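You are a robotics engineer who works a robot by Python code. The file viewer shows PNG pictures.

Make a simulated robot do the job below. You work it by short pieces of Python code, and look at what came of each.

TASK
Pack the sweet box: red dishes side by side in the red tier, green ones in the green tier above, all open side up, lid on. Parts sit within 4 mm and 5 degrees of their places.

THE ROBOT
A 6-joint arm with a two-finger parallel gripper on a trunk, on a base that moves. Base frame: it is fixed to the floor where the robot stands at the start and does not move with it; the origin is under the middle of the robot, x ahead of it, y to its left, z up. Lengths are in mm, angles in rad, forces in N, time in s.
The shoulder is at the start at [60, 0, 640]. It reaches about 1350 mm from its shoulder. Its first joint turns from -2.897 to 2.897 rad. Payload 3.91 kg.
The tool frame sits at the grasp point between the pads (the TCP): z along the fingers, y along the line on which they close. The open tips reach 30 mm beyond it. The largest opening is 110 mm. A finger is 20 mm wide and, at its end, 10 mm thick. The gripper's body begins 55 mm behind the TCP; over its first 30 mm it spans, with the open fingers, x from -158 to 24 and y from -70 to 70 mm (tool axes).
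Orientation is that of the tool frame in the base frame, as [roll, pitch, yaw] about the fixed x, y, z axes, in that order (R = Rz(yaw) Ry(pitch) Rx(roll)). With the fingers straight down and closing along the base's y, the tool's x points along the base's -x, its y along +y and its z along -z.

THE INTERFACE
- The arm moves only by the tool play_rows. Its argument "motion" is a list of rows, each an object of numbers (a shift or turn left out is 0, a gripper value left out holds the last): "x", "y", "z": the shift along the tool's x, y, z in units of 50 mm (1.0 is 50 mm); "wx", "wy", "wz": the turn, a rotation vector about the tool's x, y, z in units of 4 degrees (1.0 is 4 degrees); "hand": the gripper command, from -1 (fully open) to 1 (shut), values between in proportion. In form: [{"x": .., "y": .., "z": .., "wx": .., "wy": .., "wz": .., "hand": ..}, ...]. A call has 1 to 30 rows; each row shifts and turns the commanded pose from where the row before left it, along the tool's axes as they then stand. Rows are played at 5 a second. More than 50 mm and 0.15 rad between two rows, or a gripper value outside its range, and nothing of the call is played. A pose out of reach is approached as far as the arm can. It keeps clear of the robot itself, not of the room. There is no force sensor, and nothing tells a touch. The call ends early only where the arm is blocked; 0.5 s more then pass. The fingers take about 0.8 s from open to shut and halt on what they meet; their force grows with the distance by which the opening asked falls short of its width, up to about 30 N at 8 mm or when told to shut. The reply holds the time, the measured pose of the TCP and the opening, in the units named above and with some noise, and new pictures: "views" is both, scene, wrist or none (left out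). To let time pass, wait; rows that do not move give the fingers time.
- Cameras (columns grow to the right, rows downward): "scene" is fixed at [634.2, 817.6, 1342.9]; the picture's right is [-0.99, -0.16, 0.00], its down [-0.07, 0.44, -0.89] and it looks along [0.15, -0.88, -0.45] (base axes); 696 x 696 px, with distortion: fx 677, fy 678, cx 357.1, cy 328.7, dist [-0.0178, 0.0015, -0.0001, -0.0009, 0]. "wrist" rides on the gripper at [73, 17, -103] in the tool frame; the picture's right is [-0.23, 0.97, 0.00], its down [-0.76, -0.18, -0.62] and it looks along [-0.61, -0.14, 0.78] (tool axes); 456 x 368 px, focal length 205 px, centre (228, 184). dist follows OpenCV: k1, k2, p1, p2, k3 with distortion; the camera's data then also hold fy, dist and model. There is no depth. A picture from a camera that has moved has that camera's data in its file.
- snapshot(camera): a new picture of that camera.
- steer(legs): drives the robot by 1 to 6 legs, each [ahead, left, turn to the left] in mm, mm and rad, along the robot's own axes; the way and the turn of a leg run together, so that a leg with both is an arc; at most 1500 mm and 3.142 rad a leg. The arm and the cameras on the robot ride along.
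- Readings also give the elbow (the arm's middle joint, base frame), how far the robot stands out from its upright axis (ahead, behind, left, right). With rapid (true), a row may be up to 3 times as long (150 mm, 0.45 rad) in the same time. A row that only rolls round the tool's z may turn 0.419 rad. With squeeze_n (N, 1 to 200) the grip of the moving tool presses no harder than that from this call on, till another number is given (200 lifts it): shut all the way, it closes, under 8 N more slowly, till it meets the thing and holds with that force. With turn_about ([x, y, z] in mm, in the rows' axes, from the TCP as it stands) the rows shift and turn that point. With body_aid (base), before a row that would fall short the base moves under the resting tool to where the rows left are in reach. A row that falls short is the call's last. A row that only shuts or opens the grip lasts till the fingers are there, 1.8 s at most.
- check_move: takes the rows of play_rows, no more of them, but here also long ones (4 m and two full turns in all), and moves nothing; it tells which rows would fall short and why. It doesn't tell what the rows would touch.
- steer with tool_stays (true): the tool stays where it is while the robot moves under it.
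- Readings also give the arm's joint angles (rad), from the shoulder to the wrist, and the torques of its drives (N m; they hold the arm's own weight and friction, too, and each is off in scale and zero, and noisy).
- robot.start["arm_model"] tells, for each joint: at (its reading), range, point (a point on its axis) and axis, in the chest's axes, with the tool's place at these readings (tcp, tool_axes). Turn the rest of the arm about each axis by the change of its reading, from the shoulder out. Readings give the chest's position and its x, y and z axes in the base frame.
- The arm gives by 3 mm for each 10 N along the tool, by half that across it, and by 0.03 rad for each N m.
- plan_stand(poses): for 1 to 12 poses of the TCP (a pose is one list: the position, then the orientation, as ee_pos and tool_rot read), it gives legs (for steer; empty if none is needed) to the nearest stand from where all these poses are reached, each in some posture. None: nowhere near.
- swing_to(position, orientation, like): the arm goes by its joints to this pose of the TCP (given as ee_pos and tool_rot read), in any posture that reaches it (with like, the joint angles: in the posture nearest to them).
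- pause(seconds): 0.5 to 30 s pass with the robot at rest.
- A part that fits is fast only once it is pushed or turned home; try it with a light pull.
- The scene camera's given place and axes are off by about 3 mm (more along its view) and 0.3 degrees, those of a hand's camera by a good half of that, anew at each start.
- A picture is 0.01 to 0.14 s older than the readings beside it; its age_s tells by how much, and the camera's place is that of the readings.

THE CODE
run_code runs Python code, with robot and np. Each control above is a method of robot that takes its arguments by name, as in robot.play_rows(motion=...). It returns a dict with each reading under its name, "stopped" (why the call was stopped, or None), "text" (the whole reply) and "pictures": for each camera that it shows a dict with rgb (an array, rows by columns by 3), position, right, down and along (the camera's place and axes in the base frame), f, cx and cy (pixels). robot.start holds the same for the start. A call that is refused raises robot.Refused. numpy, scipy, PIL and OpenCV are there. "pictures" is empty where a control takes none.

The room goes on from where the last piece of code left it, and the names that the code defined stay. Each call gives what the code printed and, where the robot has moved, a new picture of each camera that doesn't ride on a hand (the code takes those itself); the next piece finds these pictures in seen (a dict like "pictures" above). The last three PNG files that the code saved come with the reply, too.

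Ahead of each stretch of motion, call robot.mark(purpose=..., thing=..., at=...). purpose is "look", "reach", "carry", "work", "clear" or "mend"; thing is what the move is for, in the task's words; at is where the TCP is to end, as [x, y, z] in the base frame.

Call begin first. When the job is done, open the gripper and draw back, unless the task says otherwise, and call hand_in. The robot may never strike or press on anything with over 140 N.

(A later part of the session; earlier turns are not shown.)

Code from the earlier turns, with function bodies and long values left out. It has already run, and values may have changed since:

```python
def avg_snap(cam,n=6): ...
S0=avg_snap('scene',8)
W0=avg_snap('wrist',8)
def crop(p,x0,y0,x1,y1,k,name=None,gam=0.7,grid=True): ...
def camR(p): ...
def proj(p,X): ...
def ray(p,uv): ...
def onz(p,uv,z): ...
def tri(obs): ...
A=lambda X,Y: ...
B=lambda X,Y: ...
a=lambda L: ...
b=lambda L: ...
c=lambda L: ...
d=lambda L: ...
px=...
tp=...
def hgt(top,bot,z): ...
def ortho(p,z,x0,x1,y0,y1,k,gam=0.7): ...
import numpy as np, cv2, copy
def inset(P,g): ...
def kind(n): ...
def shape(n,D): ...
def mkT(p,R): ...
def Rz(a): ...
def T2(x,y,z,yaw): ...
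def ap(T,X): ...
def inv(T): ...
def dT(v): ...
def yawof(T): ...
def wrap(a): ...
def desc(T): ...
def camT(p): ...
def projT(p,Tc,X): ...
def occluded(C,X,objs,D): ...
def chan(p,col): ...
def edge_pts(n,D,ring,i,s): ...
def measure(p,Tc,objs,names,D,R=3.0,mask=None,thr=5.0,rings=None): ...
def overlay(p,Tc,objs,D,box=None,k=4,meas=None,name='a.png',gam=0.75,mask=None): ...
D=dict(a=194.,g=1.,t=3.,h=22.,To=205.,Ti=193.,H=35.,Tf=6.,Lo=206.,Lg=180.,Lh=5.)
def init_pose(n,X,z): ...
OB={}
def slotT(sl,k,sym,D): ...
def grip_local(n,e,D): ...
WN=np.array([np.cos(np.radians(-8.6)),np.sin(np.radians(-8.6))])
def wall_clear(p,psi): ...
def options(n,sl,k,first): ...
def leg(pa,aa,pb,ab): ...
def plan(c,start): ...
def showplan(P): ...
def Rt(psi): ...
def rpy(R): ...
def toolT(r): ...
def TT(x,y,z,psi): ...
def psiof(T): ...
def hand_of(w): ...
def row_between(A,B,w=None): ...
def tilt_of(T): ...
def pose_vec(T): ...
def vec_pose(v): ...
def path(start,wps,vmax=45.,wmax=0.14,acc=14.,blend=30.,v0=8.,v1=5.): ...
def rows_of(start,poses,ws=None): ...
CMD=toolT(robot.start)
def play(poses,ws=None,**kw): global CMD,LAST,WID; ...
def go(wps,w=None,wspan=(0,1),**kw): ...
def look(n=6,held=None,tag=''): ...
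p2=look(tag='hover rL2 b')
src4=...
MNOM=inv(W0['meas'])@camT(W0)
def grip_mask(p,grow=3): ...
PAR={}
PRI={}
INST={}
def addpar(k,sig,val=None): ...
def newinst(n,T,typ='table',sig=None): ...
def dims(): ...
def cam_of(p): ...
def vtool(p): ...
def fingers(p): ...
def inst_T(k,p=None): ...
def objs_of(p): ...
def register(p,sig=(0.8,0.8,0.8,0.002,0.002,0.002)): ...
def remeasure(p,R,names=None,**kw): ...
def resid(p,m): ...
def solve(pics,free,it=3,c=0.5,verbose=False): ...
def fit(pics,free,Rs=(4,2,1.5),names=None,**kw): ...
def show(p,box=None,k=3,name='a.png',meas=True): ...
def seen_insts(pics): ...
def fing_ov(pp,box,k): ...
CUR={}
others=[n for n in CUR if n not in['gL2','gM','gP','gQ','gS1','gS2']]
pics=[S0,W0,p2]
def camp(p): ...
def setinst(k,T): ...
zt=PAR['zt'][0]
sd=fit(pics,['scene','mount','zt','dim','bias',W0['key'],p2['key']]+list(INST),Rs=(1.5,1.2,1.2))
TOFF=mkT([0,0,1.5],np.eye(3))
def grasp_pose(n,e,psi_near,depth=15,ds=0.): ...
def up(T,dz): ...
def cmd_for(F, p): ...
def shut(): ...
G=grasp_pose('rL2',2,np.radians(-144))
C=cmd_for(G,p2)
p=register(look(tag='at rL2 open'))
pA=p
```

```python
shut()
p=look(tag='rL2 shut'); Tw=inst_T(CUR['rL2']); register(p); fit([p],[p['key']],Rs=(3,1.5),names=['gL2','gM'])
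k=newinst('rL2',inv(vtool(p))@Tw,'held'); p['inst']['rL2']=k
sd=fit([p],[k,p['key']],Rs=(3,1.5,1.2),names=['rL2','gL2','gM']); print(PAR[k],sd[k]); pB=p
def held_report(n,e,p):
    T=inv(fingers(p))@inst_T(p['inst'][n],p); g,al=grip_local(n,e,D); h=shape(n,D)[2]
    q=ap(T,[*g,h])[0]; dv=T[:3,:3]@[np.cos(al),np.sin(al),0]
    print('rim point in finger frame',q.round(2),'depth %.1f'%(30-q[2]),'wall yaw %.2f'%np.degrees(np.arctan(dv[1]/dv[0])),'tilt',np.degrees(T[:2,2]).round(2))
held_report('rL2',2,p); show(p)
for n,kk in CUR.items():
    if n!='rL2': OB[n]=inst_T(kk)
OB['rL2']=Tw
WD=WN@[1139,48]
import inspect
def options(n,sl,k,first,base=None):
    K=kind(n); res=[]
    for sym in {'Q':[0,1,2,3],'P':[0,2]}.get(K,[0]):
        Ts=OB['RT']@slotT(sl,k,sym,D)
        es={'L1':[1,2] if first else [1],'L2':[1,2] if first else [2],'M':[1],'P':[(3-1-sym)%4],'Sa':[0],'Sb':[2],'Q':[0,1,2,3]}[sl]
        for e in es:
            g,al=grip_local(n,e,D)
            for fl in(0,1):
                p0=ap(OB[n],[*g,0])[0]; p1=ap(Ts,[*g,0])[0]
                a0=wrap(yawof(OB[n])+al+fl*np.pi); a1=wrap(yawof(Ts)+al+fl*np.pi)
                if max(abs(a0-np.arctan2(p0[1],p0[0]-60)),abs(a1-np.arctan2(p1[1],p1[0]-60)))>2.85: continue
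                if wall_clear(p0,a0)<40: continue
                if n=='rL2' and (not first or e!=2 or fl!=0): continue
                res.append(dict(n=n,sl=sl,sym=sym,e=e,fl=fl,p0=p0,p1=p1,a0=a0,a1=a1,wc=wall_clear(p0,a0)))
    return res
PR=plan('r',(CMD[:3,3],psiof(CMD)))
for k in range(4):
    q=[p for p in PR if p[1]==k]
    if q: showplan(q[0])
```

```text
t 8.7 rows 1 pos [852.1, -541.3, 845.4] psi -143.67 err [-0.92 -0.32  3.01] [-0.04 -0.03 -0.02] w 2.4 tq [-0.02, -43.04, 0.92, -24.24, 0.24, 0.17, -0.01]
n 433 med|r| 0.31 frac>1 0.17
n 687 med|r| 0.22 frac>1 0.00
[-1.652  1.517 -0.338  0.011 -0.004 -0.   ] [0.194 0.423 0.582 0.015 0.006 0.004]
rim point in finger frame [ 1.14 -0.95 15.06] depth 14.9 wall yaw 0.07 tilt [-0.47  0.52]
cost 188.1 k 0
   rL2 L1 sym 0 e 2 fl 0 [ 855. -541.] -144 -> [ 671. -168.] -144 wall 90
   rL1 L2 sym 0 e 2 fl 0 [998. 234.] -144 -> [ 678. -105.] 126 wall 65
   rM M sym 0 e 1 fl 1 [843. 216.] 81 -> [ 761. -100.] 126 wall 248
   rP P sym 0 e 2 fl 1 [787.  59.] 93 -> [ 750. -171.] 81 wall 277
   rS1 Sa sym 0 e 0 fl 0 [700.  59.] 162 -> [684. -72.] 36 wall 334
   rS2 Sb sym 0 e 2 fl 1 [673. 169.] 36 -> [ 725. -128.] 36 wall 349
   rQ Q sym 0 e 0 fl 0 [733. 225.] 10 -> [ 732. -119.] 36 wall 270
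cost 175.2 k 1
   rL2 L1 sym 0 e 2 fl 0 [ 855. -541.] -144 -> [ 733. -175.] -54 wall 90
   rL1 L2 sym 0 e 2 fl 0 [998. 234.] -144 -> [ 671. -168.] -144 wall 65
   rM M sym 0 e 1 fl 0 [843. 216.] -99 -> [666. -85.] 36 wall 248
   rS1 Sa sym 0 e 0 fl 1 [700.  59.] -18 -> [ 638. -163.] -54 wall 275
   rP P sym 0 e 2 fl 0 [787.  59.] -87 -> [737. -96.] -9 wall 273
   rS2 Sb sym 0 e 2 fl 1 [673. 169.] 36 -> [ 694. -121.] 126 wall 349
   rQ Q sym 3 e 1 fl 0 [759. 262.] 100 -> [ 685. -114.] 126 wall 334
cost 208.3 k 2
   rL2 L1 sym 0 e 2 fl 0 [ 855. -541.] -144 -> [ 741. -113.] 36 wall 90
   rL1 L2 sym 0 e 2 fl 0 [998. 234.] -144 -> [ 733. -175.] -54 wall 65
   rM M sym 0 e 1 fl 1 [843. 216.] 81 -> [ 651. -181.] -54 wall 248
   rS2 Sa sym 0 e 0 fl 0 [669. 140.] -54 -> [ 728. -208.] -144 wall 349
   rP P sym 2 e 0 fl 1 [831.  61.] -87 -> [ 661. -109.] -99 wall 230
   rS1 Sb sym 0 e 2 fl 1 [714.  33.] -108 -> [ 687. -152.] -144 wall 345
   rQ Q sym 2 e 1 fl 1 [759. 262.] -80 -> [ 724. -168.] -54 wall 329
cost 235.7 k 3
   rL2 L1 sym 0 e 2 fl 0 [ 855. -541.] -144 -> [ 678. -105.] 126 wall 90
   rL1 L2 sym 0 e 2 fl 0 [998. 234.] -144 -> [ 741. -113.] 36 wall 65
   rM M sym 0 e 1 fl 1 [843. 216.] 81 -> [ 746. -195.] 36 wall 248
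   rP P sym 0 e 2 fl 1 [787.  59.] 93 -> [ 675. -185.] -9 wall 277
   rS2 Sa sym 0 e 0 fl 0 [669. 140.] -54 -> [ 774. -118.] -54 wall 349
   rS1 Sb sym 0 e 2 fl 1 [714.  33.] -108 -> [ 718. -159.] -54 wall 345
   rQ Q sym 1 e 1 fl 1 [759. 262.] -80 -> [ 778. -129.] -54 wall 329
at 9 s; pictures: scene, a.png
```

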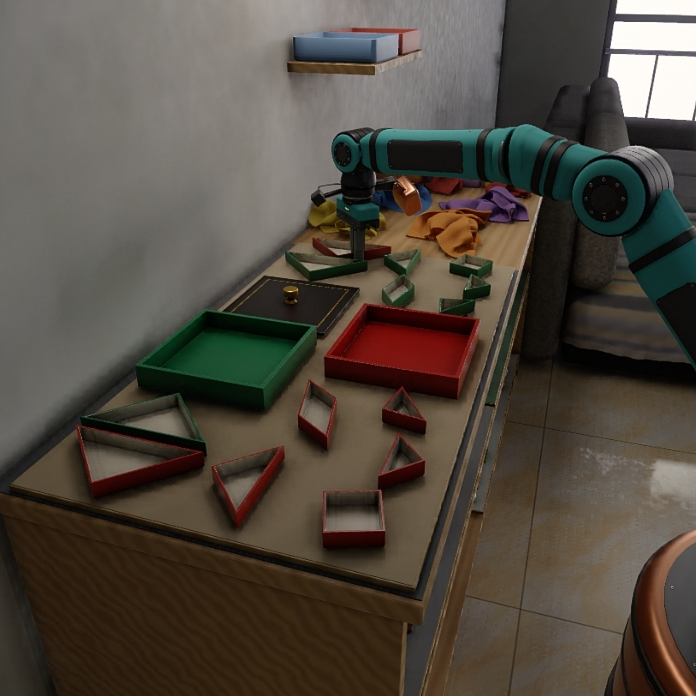

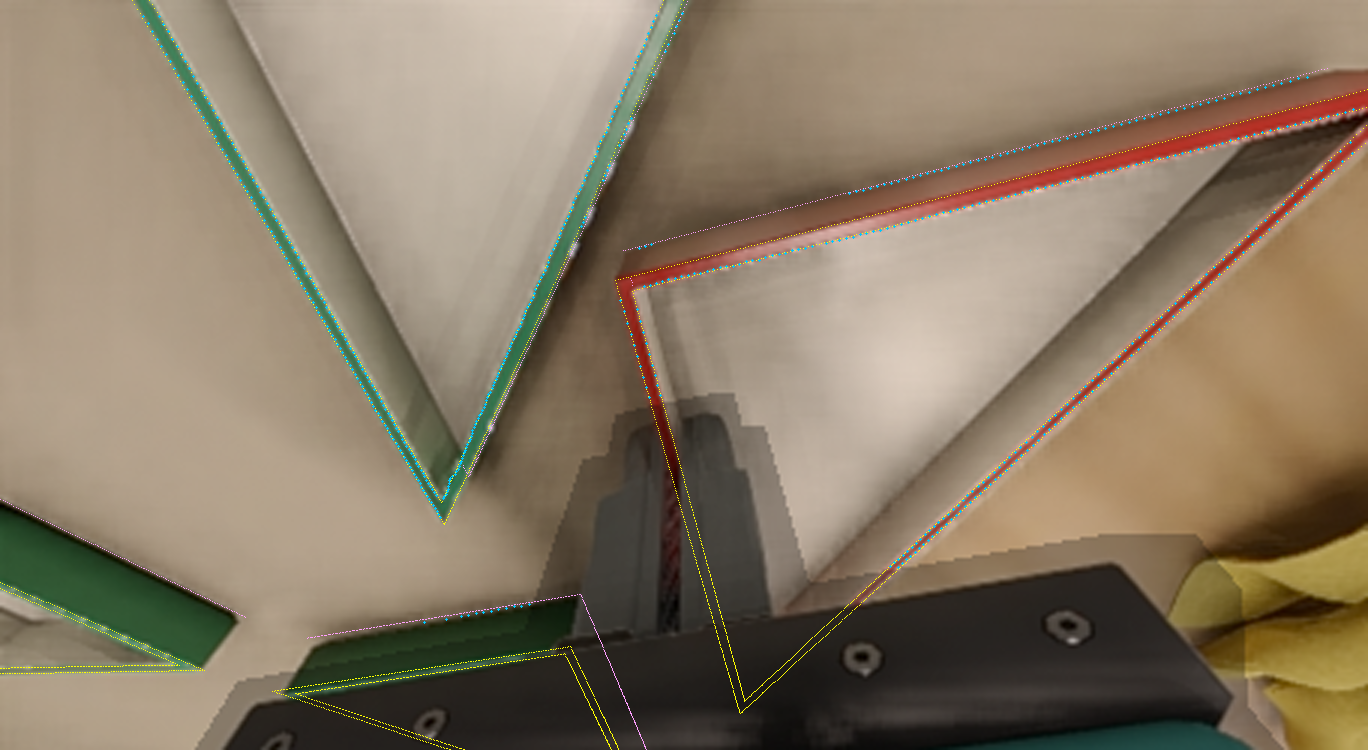

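```python
TOFF=mkT([0,-0.95,1.5],np.eye(3)); TOFF_INV=inv(TOFF)
KR=1
def cmd_held(n,Tg,p,tilt=False):
    Th=inst_T(p['inst'][n],p); dyaw=wrap(yawof(Tg)-yawof(Th)); F=fingers(p)
    R=Tg[:3,:3]@Th[:3,:3].T if tilt else Rz(dyaw)
    Dl=mkT(Tg[:3,3]-R@Th[:3,3],R); Fn=Dl@F
    C=p['cmd'].copy(); C[:3,3]+=Fn[:3,3]-F[:3,3]; C[:3,:3]=R@C[:3,:3]; return C
def carry(C,zc=905,**kw):
    A=CMD.copy(); d=C[:2,3]-A[:2,3]; L=np.linalg.norm(d); u=d/L; a0,a1=psiof(A),psiof(C)
    w1=up(A,zc-A[2,3]); w2=C.copy(); w2[2,3]=max(zc,C[2,3]); wps=[w1,w2,C] if w2[2,3]-C[2,3]>3 else [w1,C]
    return go(wps,blend=22,**kw)
Tg=inst_T(CUR['RT'])@slotT('L1',KR,0,D); Tg[:2,3]+=Tg[:2,1]*4; Tg[2,3]=854
C=cmd_held('rL2',Tg,pB); print(pose_vec(C))
robot.mark(purpose='carry',thing='large red dish',at=up(C,-40)[:3,3].round().tolist())
carry(C)
p=register(look(tag='rL2 hover')); pC=p; p['skip']=()
print(inv(p['meas'])@camT(p)[:,3], vtool(p)[:3,3]-CMD[:3,3])
show(p,meas=False); crop(p,0,0,456,250,3,'b.png',grid=False);
```

```text
[ 730.518 -176.161  888.683   -0.94     0.       0.      -0.   ]
t 12.3 rows 16 pos [729.3, -175.9, 893.3] psi -53.83 err [-1.22  0.26  4.62] [ 0.03 -0.28  0.19] w 2.4 tq [-0.11, -28.0, 0.77, -25.82, 0.33, -0.27, -0.07]
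[  73.768   16.336 -102.941    1.   ] [-2.378  2.217  5.641]
at 12 s; pictures: scene, a.png, b.png
```

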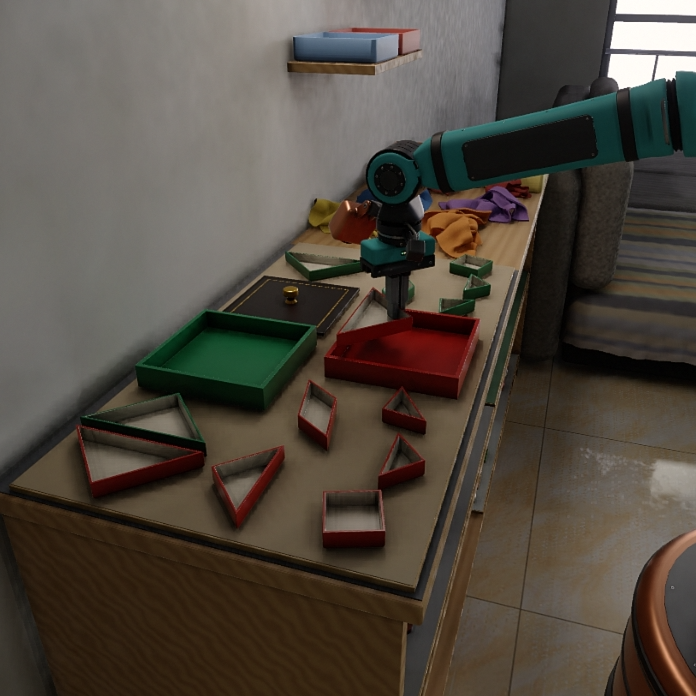

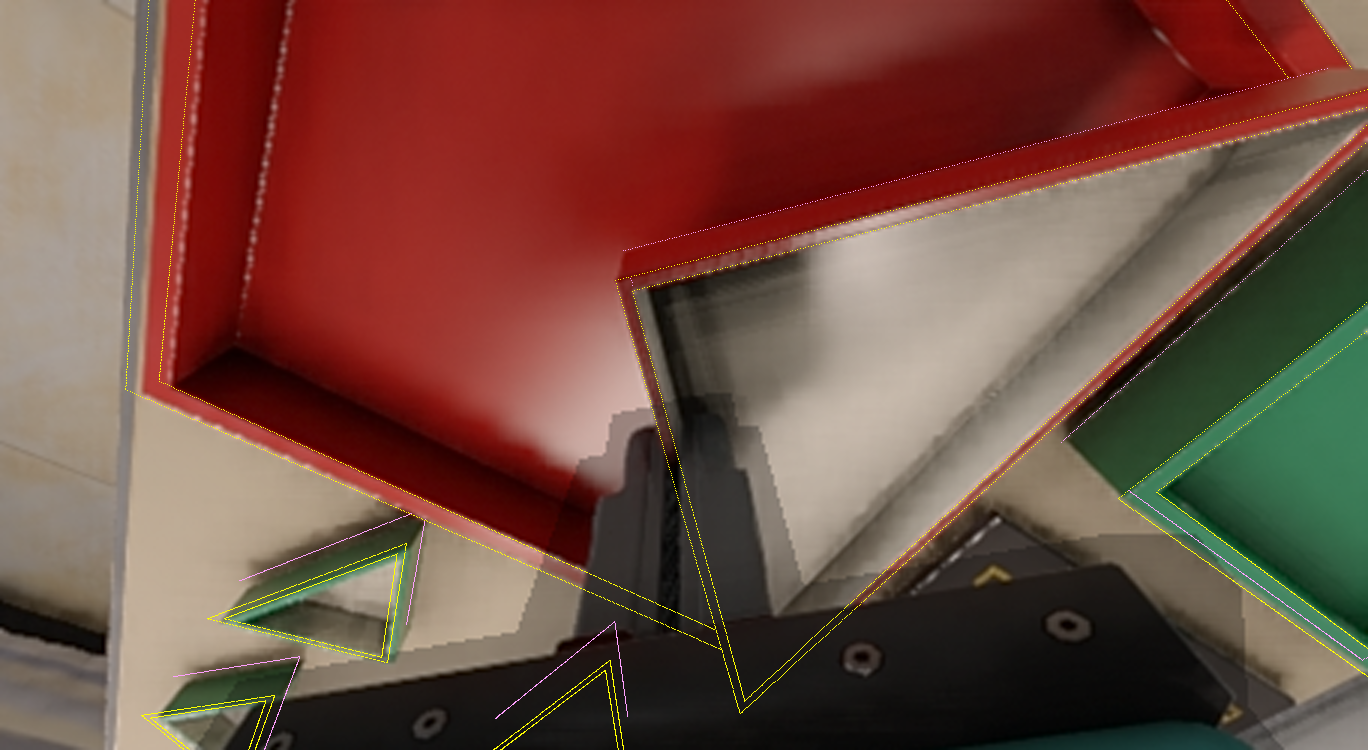

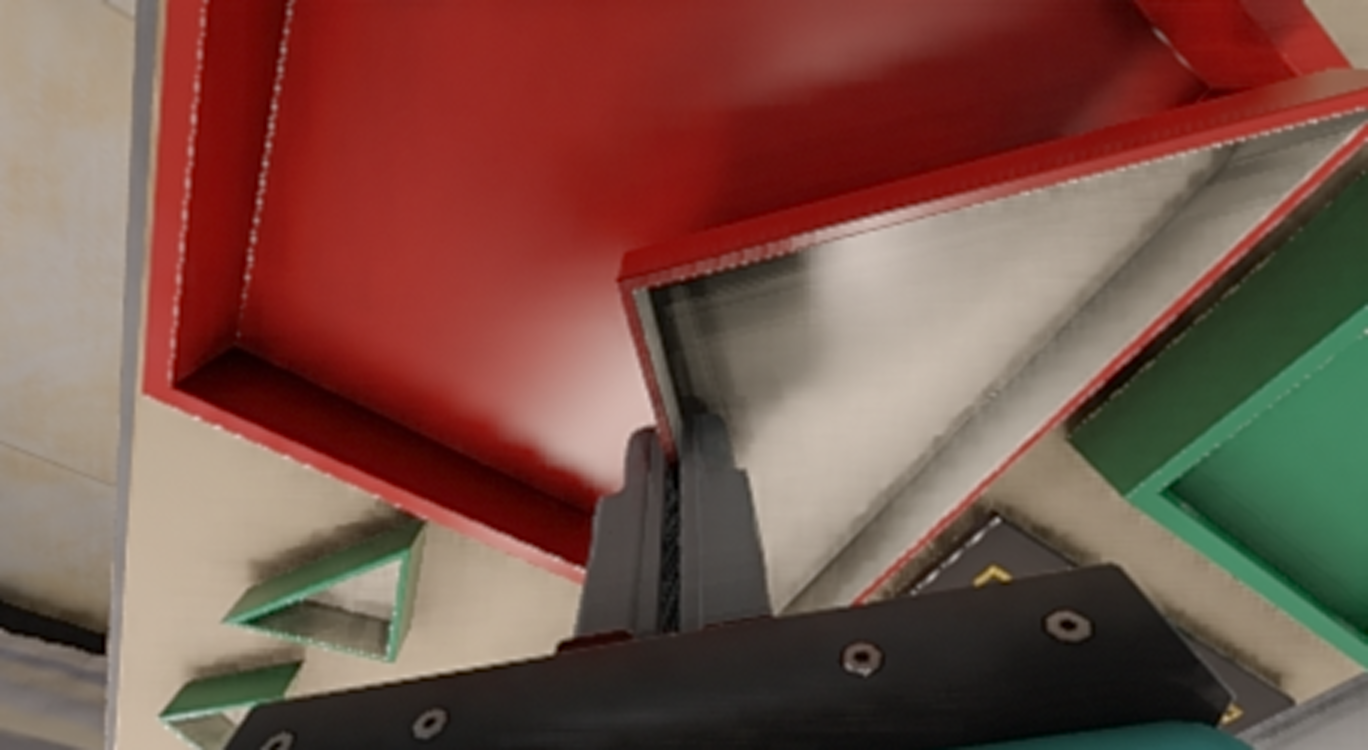

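```python
addpar('intr',[0.01,0.02,0.5,0.5])
def projT(p,Tc,X):
    c=(np.atleast_2d(X)-Tc[:3,3])@Tc[:3,:3]; zz=np.maximum(c[:,2],1.0); x=c[:,0]/zz; y=c[:,1]/zz
    if p.get('dist') is not None:
        k1,k2,p1,p2,k3=p['dist']; r2=x*x+y*y; d=1+k1*r2+k2*r2*r2+k3*r2**3
        x,y=x*d+2*p1*x*y+p2*(r2+2*x*x), y*d+p1*(r2+2*y*y)+2*p2*x*y
        return np.c_[p['f']*x+p['cx'],p.get('fy',p['f'])*y+p['cy']]
    a,k1,dx,dy=PAR['intr']; d=(1+a)*(1+k1*np.minimum(x*x+y*y,3))
    return np.c_[p['f']*x*d+p['cx']+dx,p['f']*y*d+p['cy']+dy]
s4=src4[src4.index('def solve'):src4.index('def fit(')].replace("['mount',p['key']]","['mount','intr',p['key']]"); exec(s4)
for q in (p2,pA,pB,pC): PRI[q['key']]=(np.zeros(6),np.array([1.2,1.2,1.2,.003,.003,.003]))
pC['skip']=('gM','gP','gQ','gL2'); pA['skip']=pB['skip']=('RT','GT','gS1','gS2','gQ','gP')
fit([pC],[pC['key']],Rs=(7,5,3,2),names=['RT','GT','gS2','gS1']); print(PAR[pC['key']])
pics=[S0,W0,p2,pA,pB,pC]
def bundle(pics,extra=('intr',),Rs=(2,1.5,1.2)):
    for p in pics: remeasure(p,Rs[0])
    G=['scene','mount','zt','dim','bias']+list(extra)
    sd=fit(pics,G+[p['key'] for p in pics if 'key' in p]+seen_insts(pics),Rs=Rs)
    for k in G: print(k,PAR[k],sd[k])
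    for p in pics:
        if 'key' in p: print(p['tag'],PAR[p['key']])
    return sd
sd=bundle(pics)
print(desc(inst_T(CUR['RT'])),desc(inst_T(CUR['GT']))); show(pC);
```

```text
n 649 med|r| 0.31 frac>1 0.17
[-1.618  0.401  1.179 -0.003  0.005 -0.006]
n 4521 med|r| 0.16 frac>1 0.01
scene [ 0.881  2.837  0.294  0.     0.005 -0.003] [2.36  1.905 3.891 0.001 0.002 0.001]
mount [-0.327 -0.798 -1.971  0.002 -0.001  0.002] [1.018 1.321 1.511 0.002 0.002 0.002]
zt [808.66] [1.814]
dim [188.77    0.352   2.404  21.701 204.121 190.79   34.195 206.   ] [1.262 0.192 0.119 0.334 0.691 0.656 0.519 3.   ]
bias [-0.178 -0.188 -0.032 -0.2  ] [0.086 0.079 0.065 0.066]
intr [-0.004 -0.003 -0.473  0.178] [0.004 0.002 0.373 0.412]
start [ 0.126 -0.203  0.137  0.    -0.    -0.001]
hover rL2 b [ 0.005  0.202 -0.727 -0.001 -0.001  0.001]
at rL2 open [ 0.406 -0.316  0.423 -0.    -0.001  0.   ]
rL2 shut [ 0.106 -0.26  -0.103  0.001 -0.001  0.   ]
rL2 hover [-0.54   0.555  0.472 -0.002  0.002 -0.002]
[ 706.01 -139.17  808.66   -8.57   -0.     -0.  ] [970.95 -59.93 812.5   -8.39  -0.07  -0.1 ]
at 12 s; pictures: a.png
```

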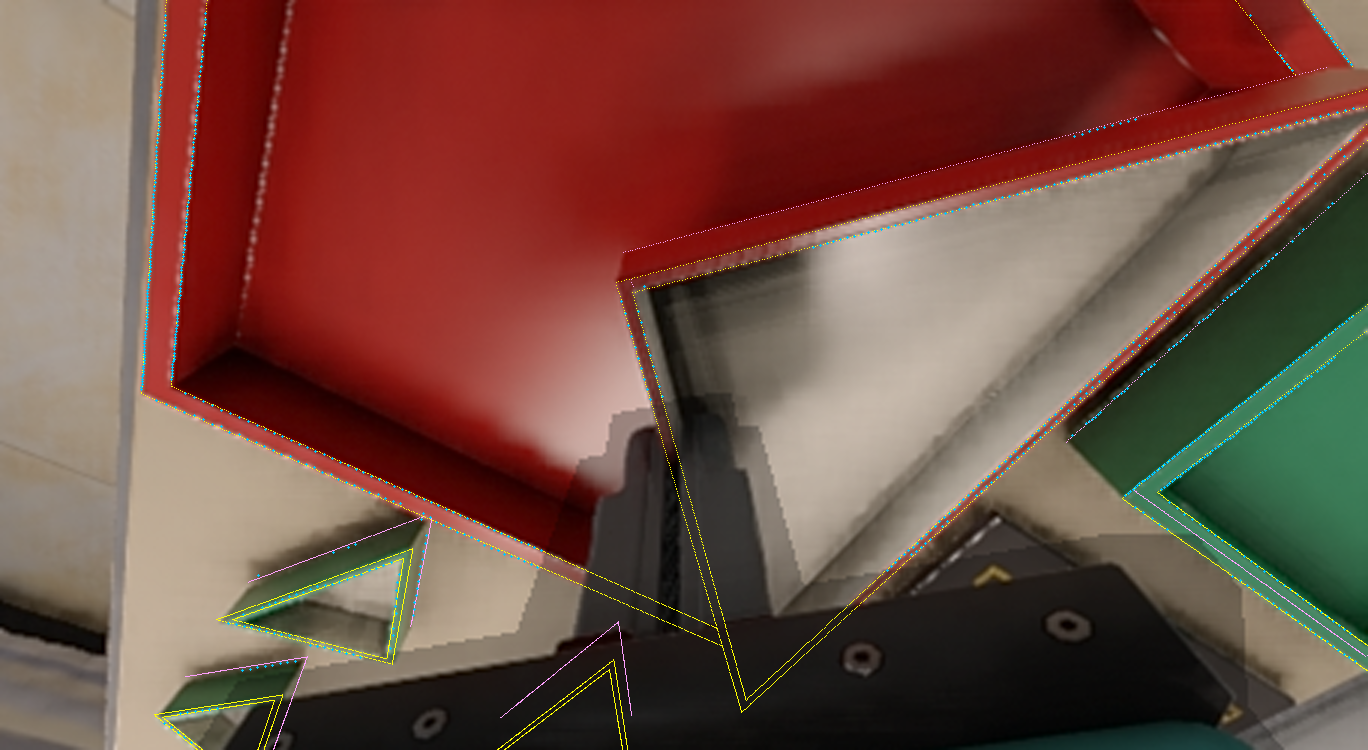

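```python
PAR['intr'][:2]=0; PRI['intr']=(np.zeros(4),np.array([1e-4,1e-4,0.4,0.4]))
def scene_look():
    s=avg_snap('scene',4); return s
S2=scene_look()
def poly(n,T): o,_,h=shape(n,D); return ap(T,np.c_[o,np.zeros(len(o))])[:,:2]
def sep(A,B):
    best=-1e9
    for P,Q in((A,B),(B,A)):
        e=np.roll(P,-1,0)-P; nn=np.c_[e[:,1],-e[:,0]]/np.linalg.norm(e,axis=1)[:,None]
        best=max(best,max(((Q-P[i])@nn[i]).min() for i in range(len(P))))
    if best<=0: return best
    d=1e9
    for P,Q in((A,B),(B,A)):
        for a,b in zip(P,np.roll(P,-1,0)):
            t=np.clip((Q-a)@(b-a)/((b-a)@(b-a)),0,1); d=min(d,np.linalg.norm(a+t[:,None]*(b-a)-Q,axis=1).min())
    return d
def clear(n,Trel,placed):
    A=poly(n,Trel); hw=D['Ti']/2
    c={'+x':hw-A[:,0].max(),'-x':hw+A[:,0].min(),'+y':hw-A[:,1].max(),'-y':hw+A[:,1].min()}
    for m,T in placed.items(): c[m]=sep(A,poly(m,T))
    return c
def fmtc(c): return {k:round(float(v),2) for k,v in c.items() if v<9}
sd=bundle(pics); D.update(dims())
Trel=inv(inst_T(CUR['RT']))@inst_T(CUR['rL2'],pC); print(desc(Trel),fmtc(clear('rL2',Trel,{}))); held_report('rL2',2,pC)
Tt=inst_T(CUR['RT'])
for z in (4,5,6,7,8):
    print(z,projT(pC,cam_of(pC),ap(Tt,[[-D['Ti']/2,-D['Ti']/2,z]])), projT(pC,cam_of(pC),ap(Tt,[[-D['Ti']/2,0,z]])))
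crop(pC,50,20,130,140,9,'b.png')
overlay(S2,cam_of(S0),objs_of(pC),D,(310,270,500,410),7,None,'a.png');
```

```text
n 4580 med|r| 0.17 frac>1 0.01
scene [ 0.689  2.608  1.739 -0.     0.005 -0.003] [2.364 1.914 3.636 0.001 0.002 0.001]
mount [-0.594 -0.902 -2.147  0.001 -0.001  0.002] [1.011 1.303 1.487 0.002 0.002 0.002]
zt [808.26] [1.797]
dim [189.124   0.463   2.368  21.623 203.872 190.631  33.854 206.   ] [1.272 0.193 0.12  0.33  0.677 0.647 0.535 3.   ]
bias [-0.16  -0.162 -0.019 -0.191] [0.087 0.079 0.065 0.067]
intr [-0.    -0.    -0.212  0.188] [0.    0.    0.327 0.353]
start [-0.004 -0.105  0.352  0.001 -0.    -0.   ]
hover rL2 b [ 0.038  0.319 -0.768 -0.    -0.001  0.001]
at rL2 open [ 0.356 -0.208  0.258 -0.001 -0.001  0.   ]
rL2 shut [ 0.196 -0.191 -0.123  0.001 -0.001  0.   ]
rL2 hover [-0.368  0.14   0.244 -0.003  0.003 -0.002]
[54.03  0.48 48.05 89.76  1.17  0.28] {'+y': 1.53, '-y': 2.22}
rim point in finger frame [ 1.18  0.34 14.67] depth 15.3 wall yaw -0.08 tilt [-0.74  0.71]
4 [[ 78.395 115.209]] [[97.285 -5.717]]
5 [[ 77.764 115.607]] [[96.525 -5.863]]
6 [[ 77.128 116.009]] [[95.757 -6.012]]
7 [[ 76.486 116.415]] [[94.98  -6.162]]
8 [[ 75.84  116.823]] [[94.193 -6.314]]
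at 12 s; pictures: b.png, a.png
```

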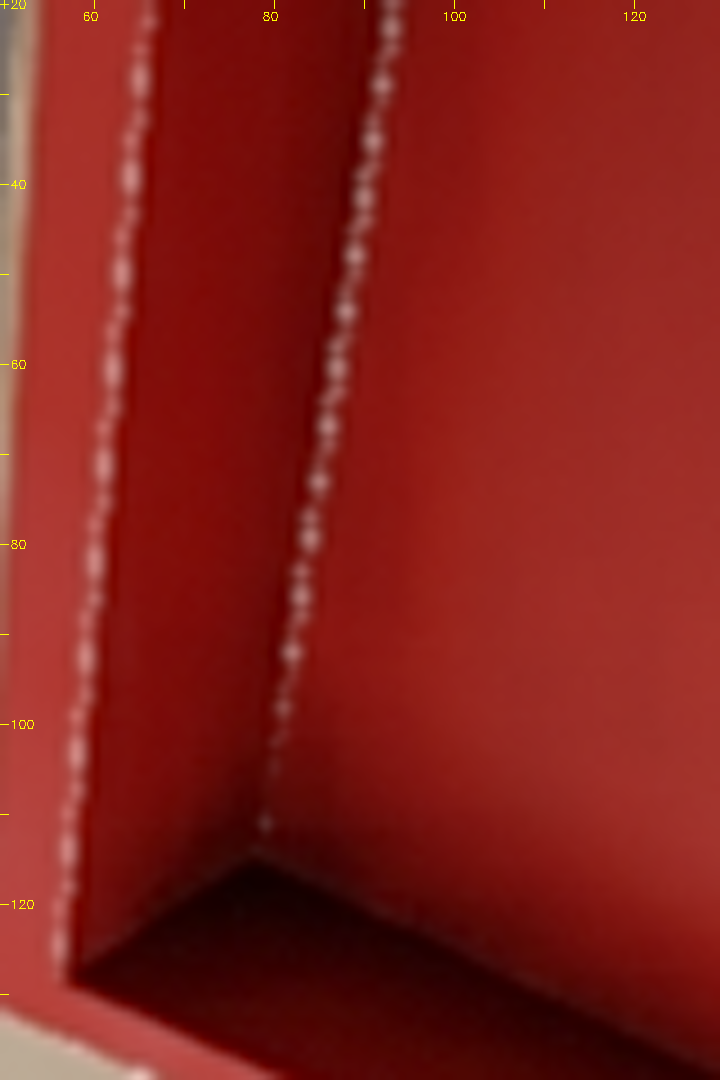

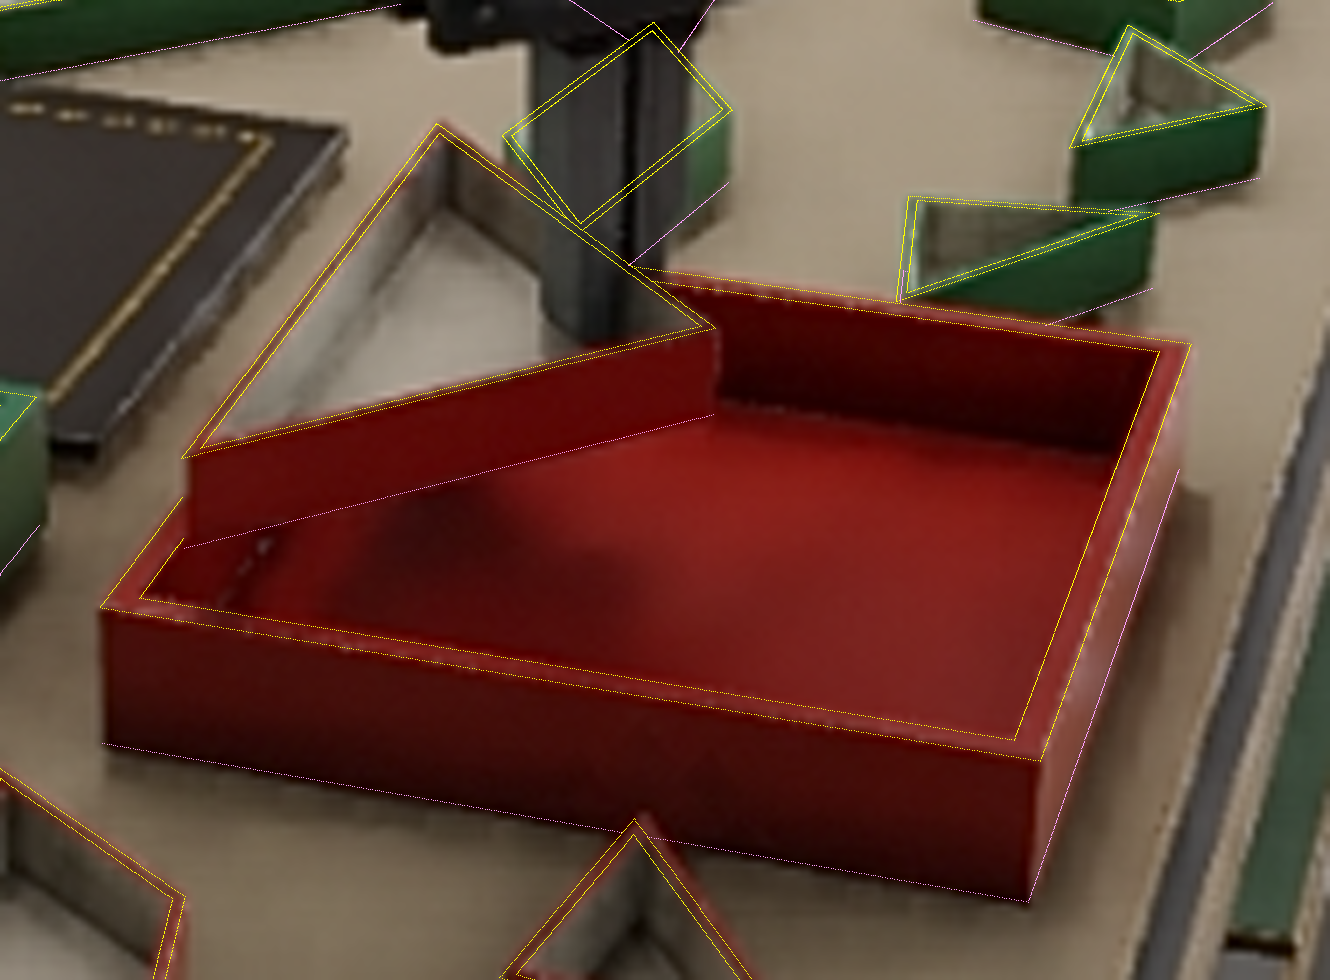

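```python
D['Tf']=4.2
TOFF=mkT([0,0,1.5],np.eye(3)); TOFF_INV=inv(TOFF)
TIER='RT'; PLACED=[]
def relT(n,p): return inv(inst_T(p['inst'][TIER],p))@inst_T(p['inst'][n],p)
def placed_rel(p): return {m:relT(m,p) for m in PLACED}
def move_rel(n,Trel,p): return cmd_held(n,inst_T(p['inst'][TIER],p)@Trel,p)
def see(n,tag,names=None,Rs=(3,1.5,1.2),extra=(),prev=()):
    p=register(look(tag=tag),sig=(1.2,1.2,1.2,.003,.003,.003))
    names=names or [n,TIER]+PLACED
    sd=fit([p],[p['key']]+list(extra),Rs=Rs,names=names)
    if n:
        T=relT(n,p); print(tag,'rel',desc(T),fmtc(clear(n,T,placed_rel(p))),'pic',PAR[p['key']],'sd',sd[p['key']][:3])
    return p
Tn=slotT('L1',KR,0,D); print(desc(Tn),fmtc(clear('rL2',Tn,{})))
Tg=T2(Tn[0,3]-4,0,37,np.pi/2)
go([move_rel('rL2',Tg,pC)],vmax=15,acc=5,v0=4,v1=2)
pD=see('rL2','rL2 rim',names=['rL2','RT','GT','gS2']); show(pD);
```

```text
[63.04 -0.    4.2  90.    0.    0.  ] {'+x': 1.22, '+y': 1.87, '-y': 1.87}
t 13.3 rows 3 pos [734.8, -176.7, 880.7] psi -53.89 err [-0.71  0.82  3.07] [-0.27 -0.37  0.12] w 2.4 tq [-0.53, -28.07, 0.88, -25.64, 0.23, -0.33, -0.03]
n 909 med|r| 0.21 frac>1 0.03
rL2 rim rel [60.98  0.06 34.76 89.74  1.19  0.19] {'+x': 2.86, '+y': 1.95, '-y': 1.79} pic [-0.058  0.719  0.354 -0.     0.002 -0.001] sd [0.299 0.156 0.107]
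at 13 s; pictures: scene, a.png
```

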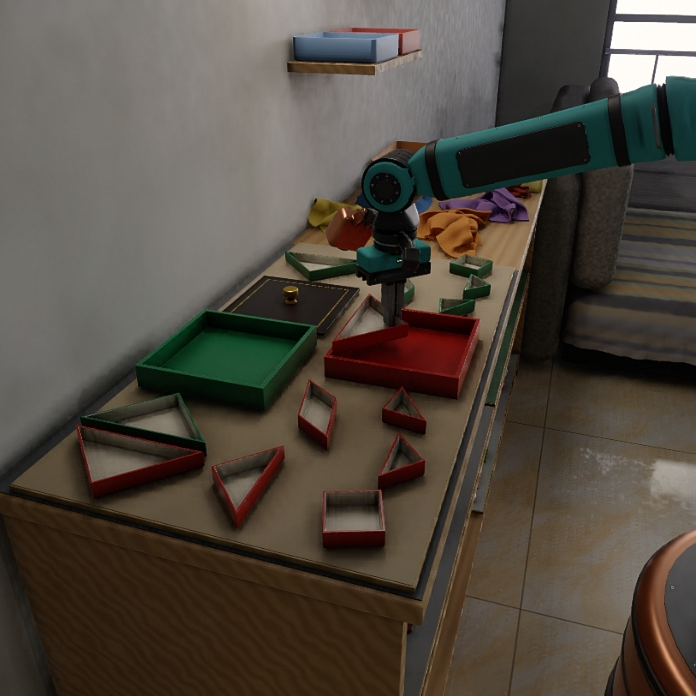

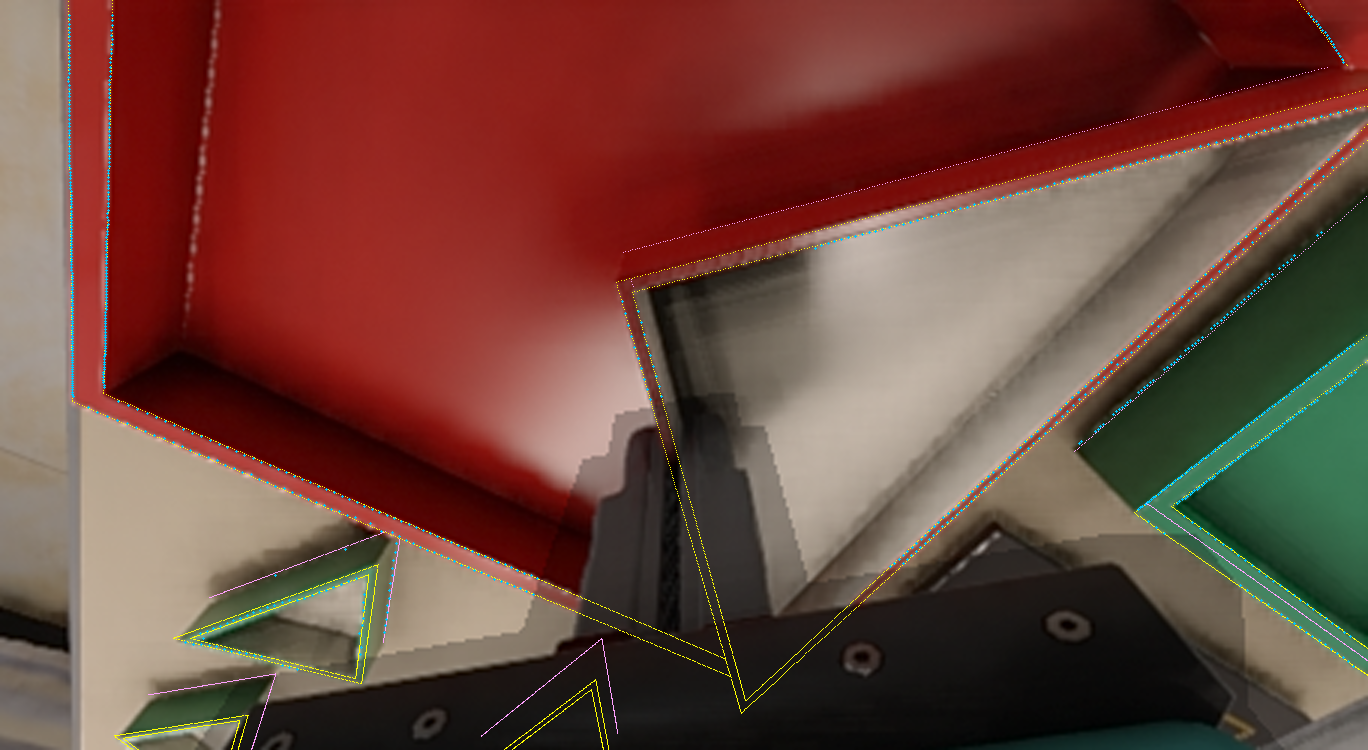

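```python
def go2(wps,hold=1,**kw):
    ps=path(CMD,wps,**kw); return play(ps+[ps[-1]]*hold)
go2([up(CMD,-27.5)],vmax=10,acc=4,v0=3,v1=2)
pE=see('rL2','rL2 low',names=['rL2','RT','GT','gS2']); show(pE);
```

```text
t 14.7 rows 6 pos [735.5, -175.9, 851.7] psi -53.89 err [-0.01  1.62  1.57] [-0.27 -0.28  0.19] w 2.4 tq [0.05, -28.38, 0.68, -25.51, 0.26, -0.31, -0.07]
n 618 med|r| 0.19 frac>1 0.02
rL2 low rel [62.42 -0.17  6.61 89.79  1.15  0.36] {'+x': 1.51, '+y': 2.16, '-y': 1.59} pic [-0.257  1.033 -0.558 -0.003  0.003 -0.001] sd [0.179 0.142 0.119]
at 15 s; pictures: scene, a.png
```

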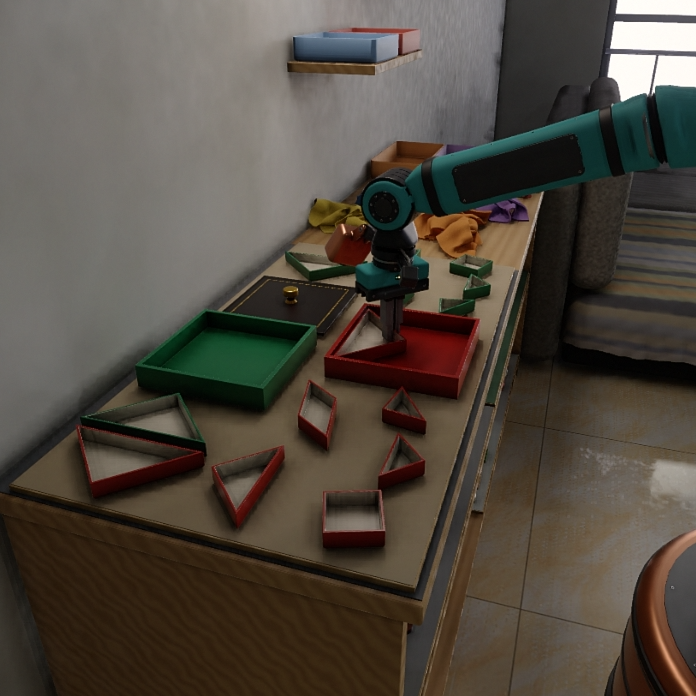

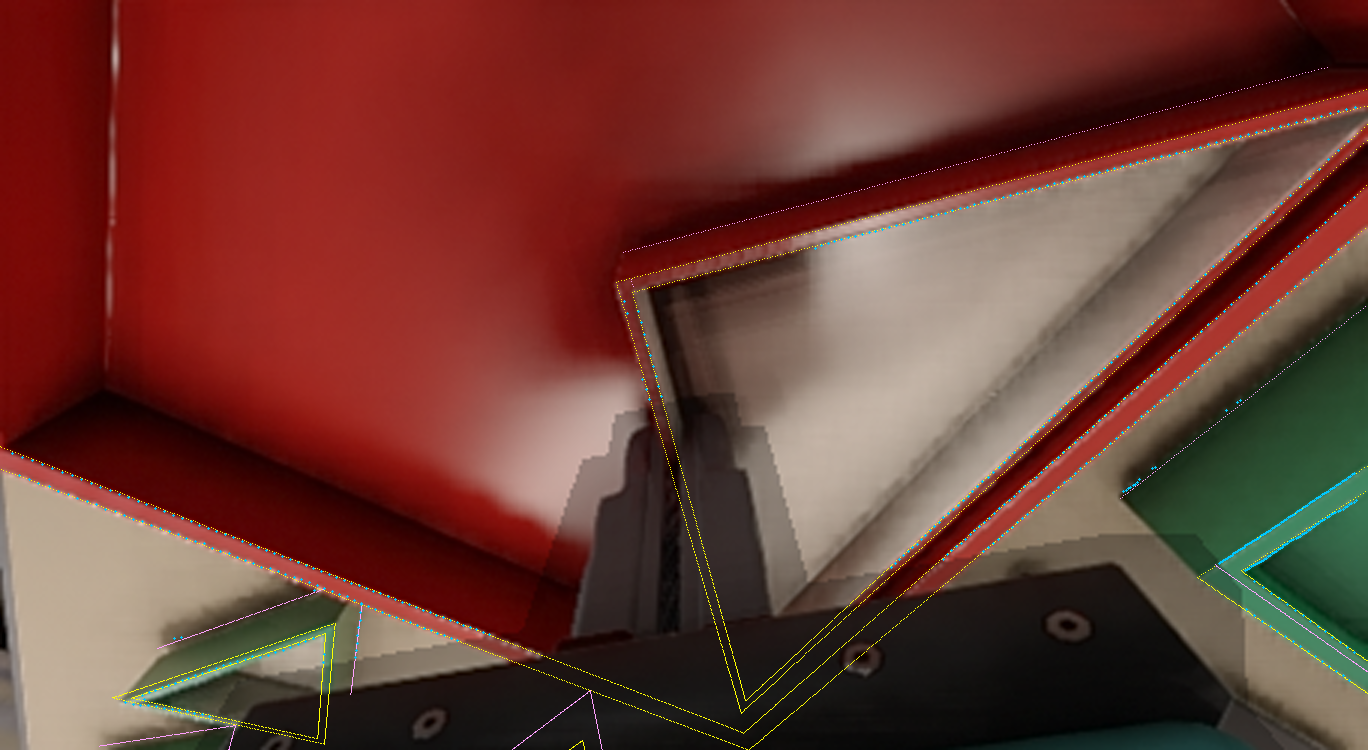

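```python
for m in pE['ms']: print(m['n'],m['ring'],m['i'],len(m['s']),np.round(np.median(resid(pE,m)),2))
O=objs_of(pE); Tc=cam_of(pE)
for ring in('top','in'):
    X=ap(O['RT'],edge_pts('RT',D,ring,1,np.linspace(0,1,11))); print(projT(pE,Tc,X).round(1).tolist(), occluded(Tc[:3,3],X+[0,0,.05],O,D))
    for n in O:
        o=occluded(Tc[:3,3],X+[0,0,.05],{n:O[n]},D)
        if o.any(): print(n,o)
```

```text
rL2 in 0 72 0.02
rL2 in 1 73 0.25
rL2 top 2 5 -0.42
rL2 in 2 9 -0.28
RT top 0 55 -0.02
RT in 0 60 0.38
RT top 1 57 0.04
RT in 1 64 0.08
GT top 0 15 0.04
GT in 0 14 0.23
GT bot 3 13 -1.22
GT in 3 55 -0.75
GT top 3 75 0.01
gS2 bot 0 8 -0.06
gS2 in 0 2 -0.05
gS2 bot 1 3 -1.05
gS2 in 1 25 -0.18
gS2 top 2 12 0.32
gS2 in 2 1 -0.66
[[249.7, 250.0], [262.8, 239.0], [277.5, 226.5], [294.2, 212.3], [313.3, 196.2], [335.4, 177.5], [361.2, 155.7], [391.7, 129.9], [428.3, 98.9], [473.2, 61.0], [529.3, 13.4]] [False False False False False False False False False False False]
[[248.0, 244.3], [260.5, 233.4], [274.5, 221.1], [290.2, 207.2], [308.2, 191.5], [328.8, 173.4], [352.6, 152.5], [380.5, 127.9], [413.7, 98.7], [453.9, 63.5], [503.3, 20.1]] [False False False False False False False False False False False]
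at 15 s; pictures: none, as the robot has not moved
```

```python
def verr(p):
    e=pose_vec(fingers(p))-pose_vec(p['cmd']); e[3]=wrap(e[3]); r=pose_vec(p['meas'])-pose_vec(p['cmd']); c=pose_vec(p['T0']@inv(MNOM))-pose_vec(p['cmd'])
    print('%-12s vis'%p['tag'],e[:3].round(2),np.degrees(e[3:6]).round(2),'camdata',c[:3].round(2),np.degrees(c[3:6]).round(2),'read',r[:3].round(2),np.degrees(r[3:6]).round(2))
T=relT('rL2',pE); Tg=T2(T[0,3]+0.9,T[1,3],3.8,np.radians(90))
go2([move_rel('rL2',Tg,pE)],vmax=2,acc=1,v0=2,v1=1.5)
pF=see('rL2','rL2 down',names=['rL2','RT','GT','gS2'])
for q in (p2,pA,pB,pC,pD,pE,pF): verr(q)
show(pF);
```

```text
t 15.7 rows 3 pos [737.3, -177.8, 851.8] psi -53.61 err [ 0.81 -0.02  4.48] [-0.18  0.02 -0.03] w 2.4 tq [0.01, -26.3, 0.77, -23.43, 0.09, -0.59, 0.0]
n 622 med|r| 0.25 frac>1 0.02
rL2 down rel [63.46  0.1   5.31 90.11  1.1   0.19] {'+x': 0.63, '+y': 1.72, '-y': 2.03} pic [ 0.613  1.437 -0.843 -0.004  0.001 -0.002] sd [0.176 0.137 0.117]
hover rL2 b  vis [2.36 0.98 2.11] [ 0.07 -0.27 -0.16] camdata [ 0.56 -0.79  3.37] [ 0.07 -0.26 -0.04] read [-0.6 -0.6  1. ] [-0.08 -0.14  0.04]
at rL2 open  vis [1.16 1.21 2.76] [ 0.07 -0.18 -0.14] camdata [-0.95 -0.05  3.  ] [ 0.15 -0.14  0.03] read [-0.72 -0.22  2.91] [-0.04 -0.11 -0.01]
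rL2 shut     vis [0.81 1.11 2.55] [ 0.04 -0.07 -0.16] camdata [-1.14 -0.16  3.16] [ 0.12 -0.12  0.01] read [-0.92 -0.32  3.01] [-0.04 -0.03 -0.02]
rL2 hover    vis [-3.88  2.51  4.68] [-0.05 -0.28  0.18] camdata [-2.06  0.61  4.93] [ 0.16 -0.2   0.02] read [-1.22  0.26  4.62] [ 0.03 -0.28  0.19]
rL2 rim      vis [-2.07  2.38  2.41] [-0.31 -0.2   0.2 ] camdata [-0.55 -0.1   2.54] [-0.18 -0.27  0.07] read [-0.71  0.82  3.07] [-0.27 -0.37  0.12]
rL2 low      vis [-0.66  2.01  1.83] [-0.26 -0.37  0.17] camdata [ 1.05 -0.78  2.88] [-0.11 -0.28 -0.  ] read [-0.01  1.62  1.57] [-0.27 -0.28  0.19]
rL2 down     vis [-0.48  2.09  3.22] [-0.15 -0.2   0.11] camdata [ 0.37 -1.1   4.56] [ 0.04 -0.09  0.02] read [ 0.81 -0.02  4.48] [-0.18  0.02 -0.03]
at 16 s; pictures: scene, a.png
```

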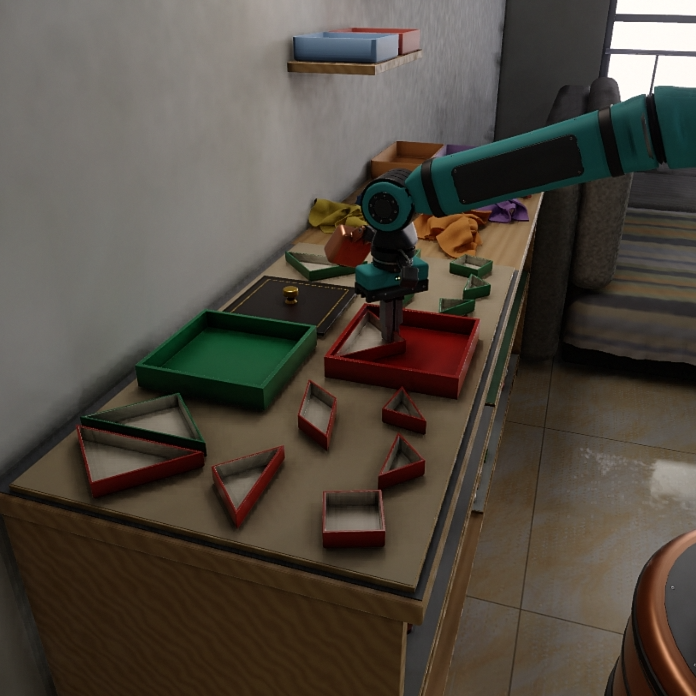

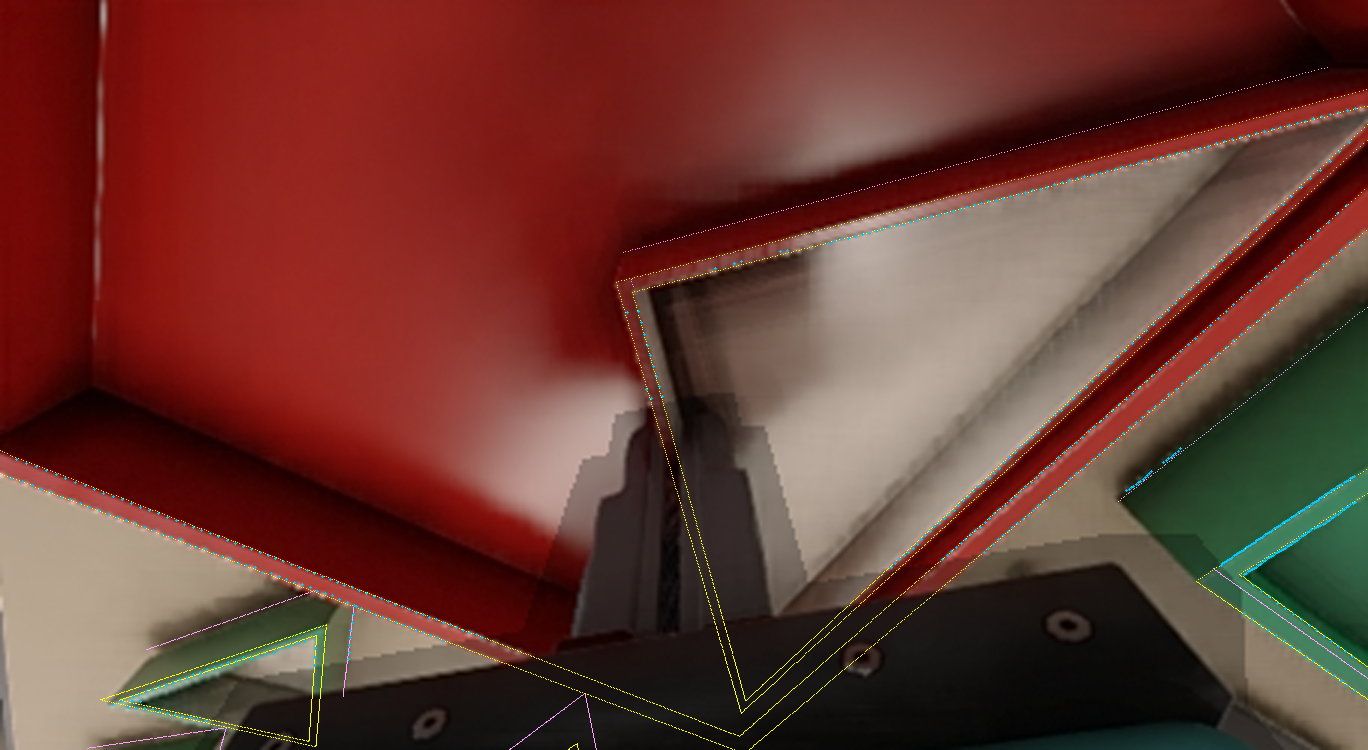

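```python
def release(n,w=9.):
    robot.mark(purpose='clear',thing=NAME(n),at=up(CMD,45)[:3,3].round().tolist())
    play([CMD],[w])
def NAME(n):
    if n=='GT': return 'green tier'
    if n=='lid': return 'lid'
    return {'L':'large ','M':'medium ','S':'small ','Q':'square ','P':'slanted '}[n[1]]+('red' if n[0]=='r' else 'green')+' dish'
def set_placed(n,p):
    T=inst_T(p['inst'][n],p); Tt=inst_T(p['inst'][TIER],p)
    k=newinst(n,T2(T[0,3],T[1,3],Tt[2,3]+D['Tf'],yawof(T)),'free',sig=[3,3,0.02,1e-4,1e-4,0.05]); INST[k]['on']='floor'+TIER; PLACED.append(n); return k
D['Tf']=5.0; addpar('floorRT',[1.0])
release('rL2'); k=set_placed('rL2',pF)
pG=see('rL2','rL2 free',names=['rL2','RT','GT','gS2'],extra=[k]); verr(pG); show(pG);
```

```text
t 16.2 rows 1 pos [737.1, -177.9, 851.8] psi -53.61 err [ 0.61 -0.12  4.48] [-0.18  0.02 -0.03] w 8.4 tq [-0.49, -26.54, 0.96, -22.51, 0.31, -0.32, -0.08]
n 628 med|r| 0.18 frac>1 0.02
rL2 free rel [63.   -0.99  5.   90.27  0.    0.  ] {'+x': 0.82, '+y': 2.72, '-y': 1.03, 'rL2': -93.44} pic [ 0.401  1.27  -0.784 -0.002  0.    -0.001] sd [0.14  0.137 0.095]
rL2 free     vis [-0.8   1.79  3.24] [-0.08 -0.06  0.03] camdata [ 0.26 -1.24  4.51] [ 0.04 -0.05  0.02] read [ 0.61 -0.12  4.48] [-0.18  0.02 -0.03]
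at 16 s; pictures: scene, a.png
```

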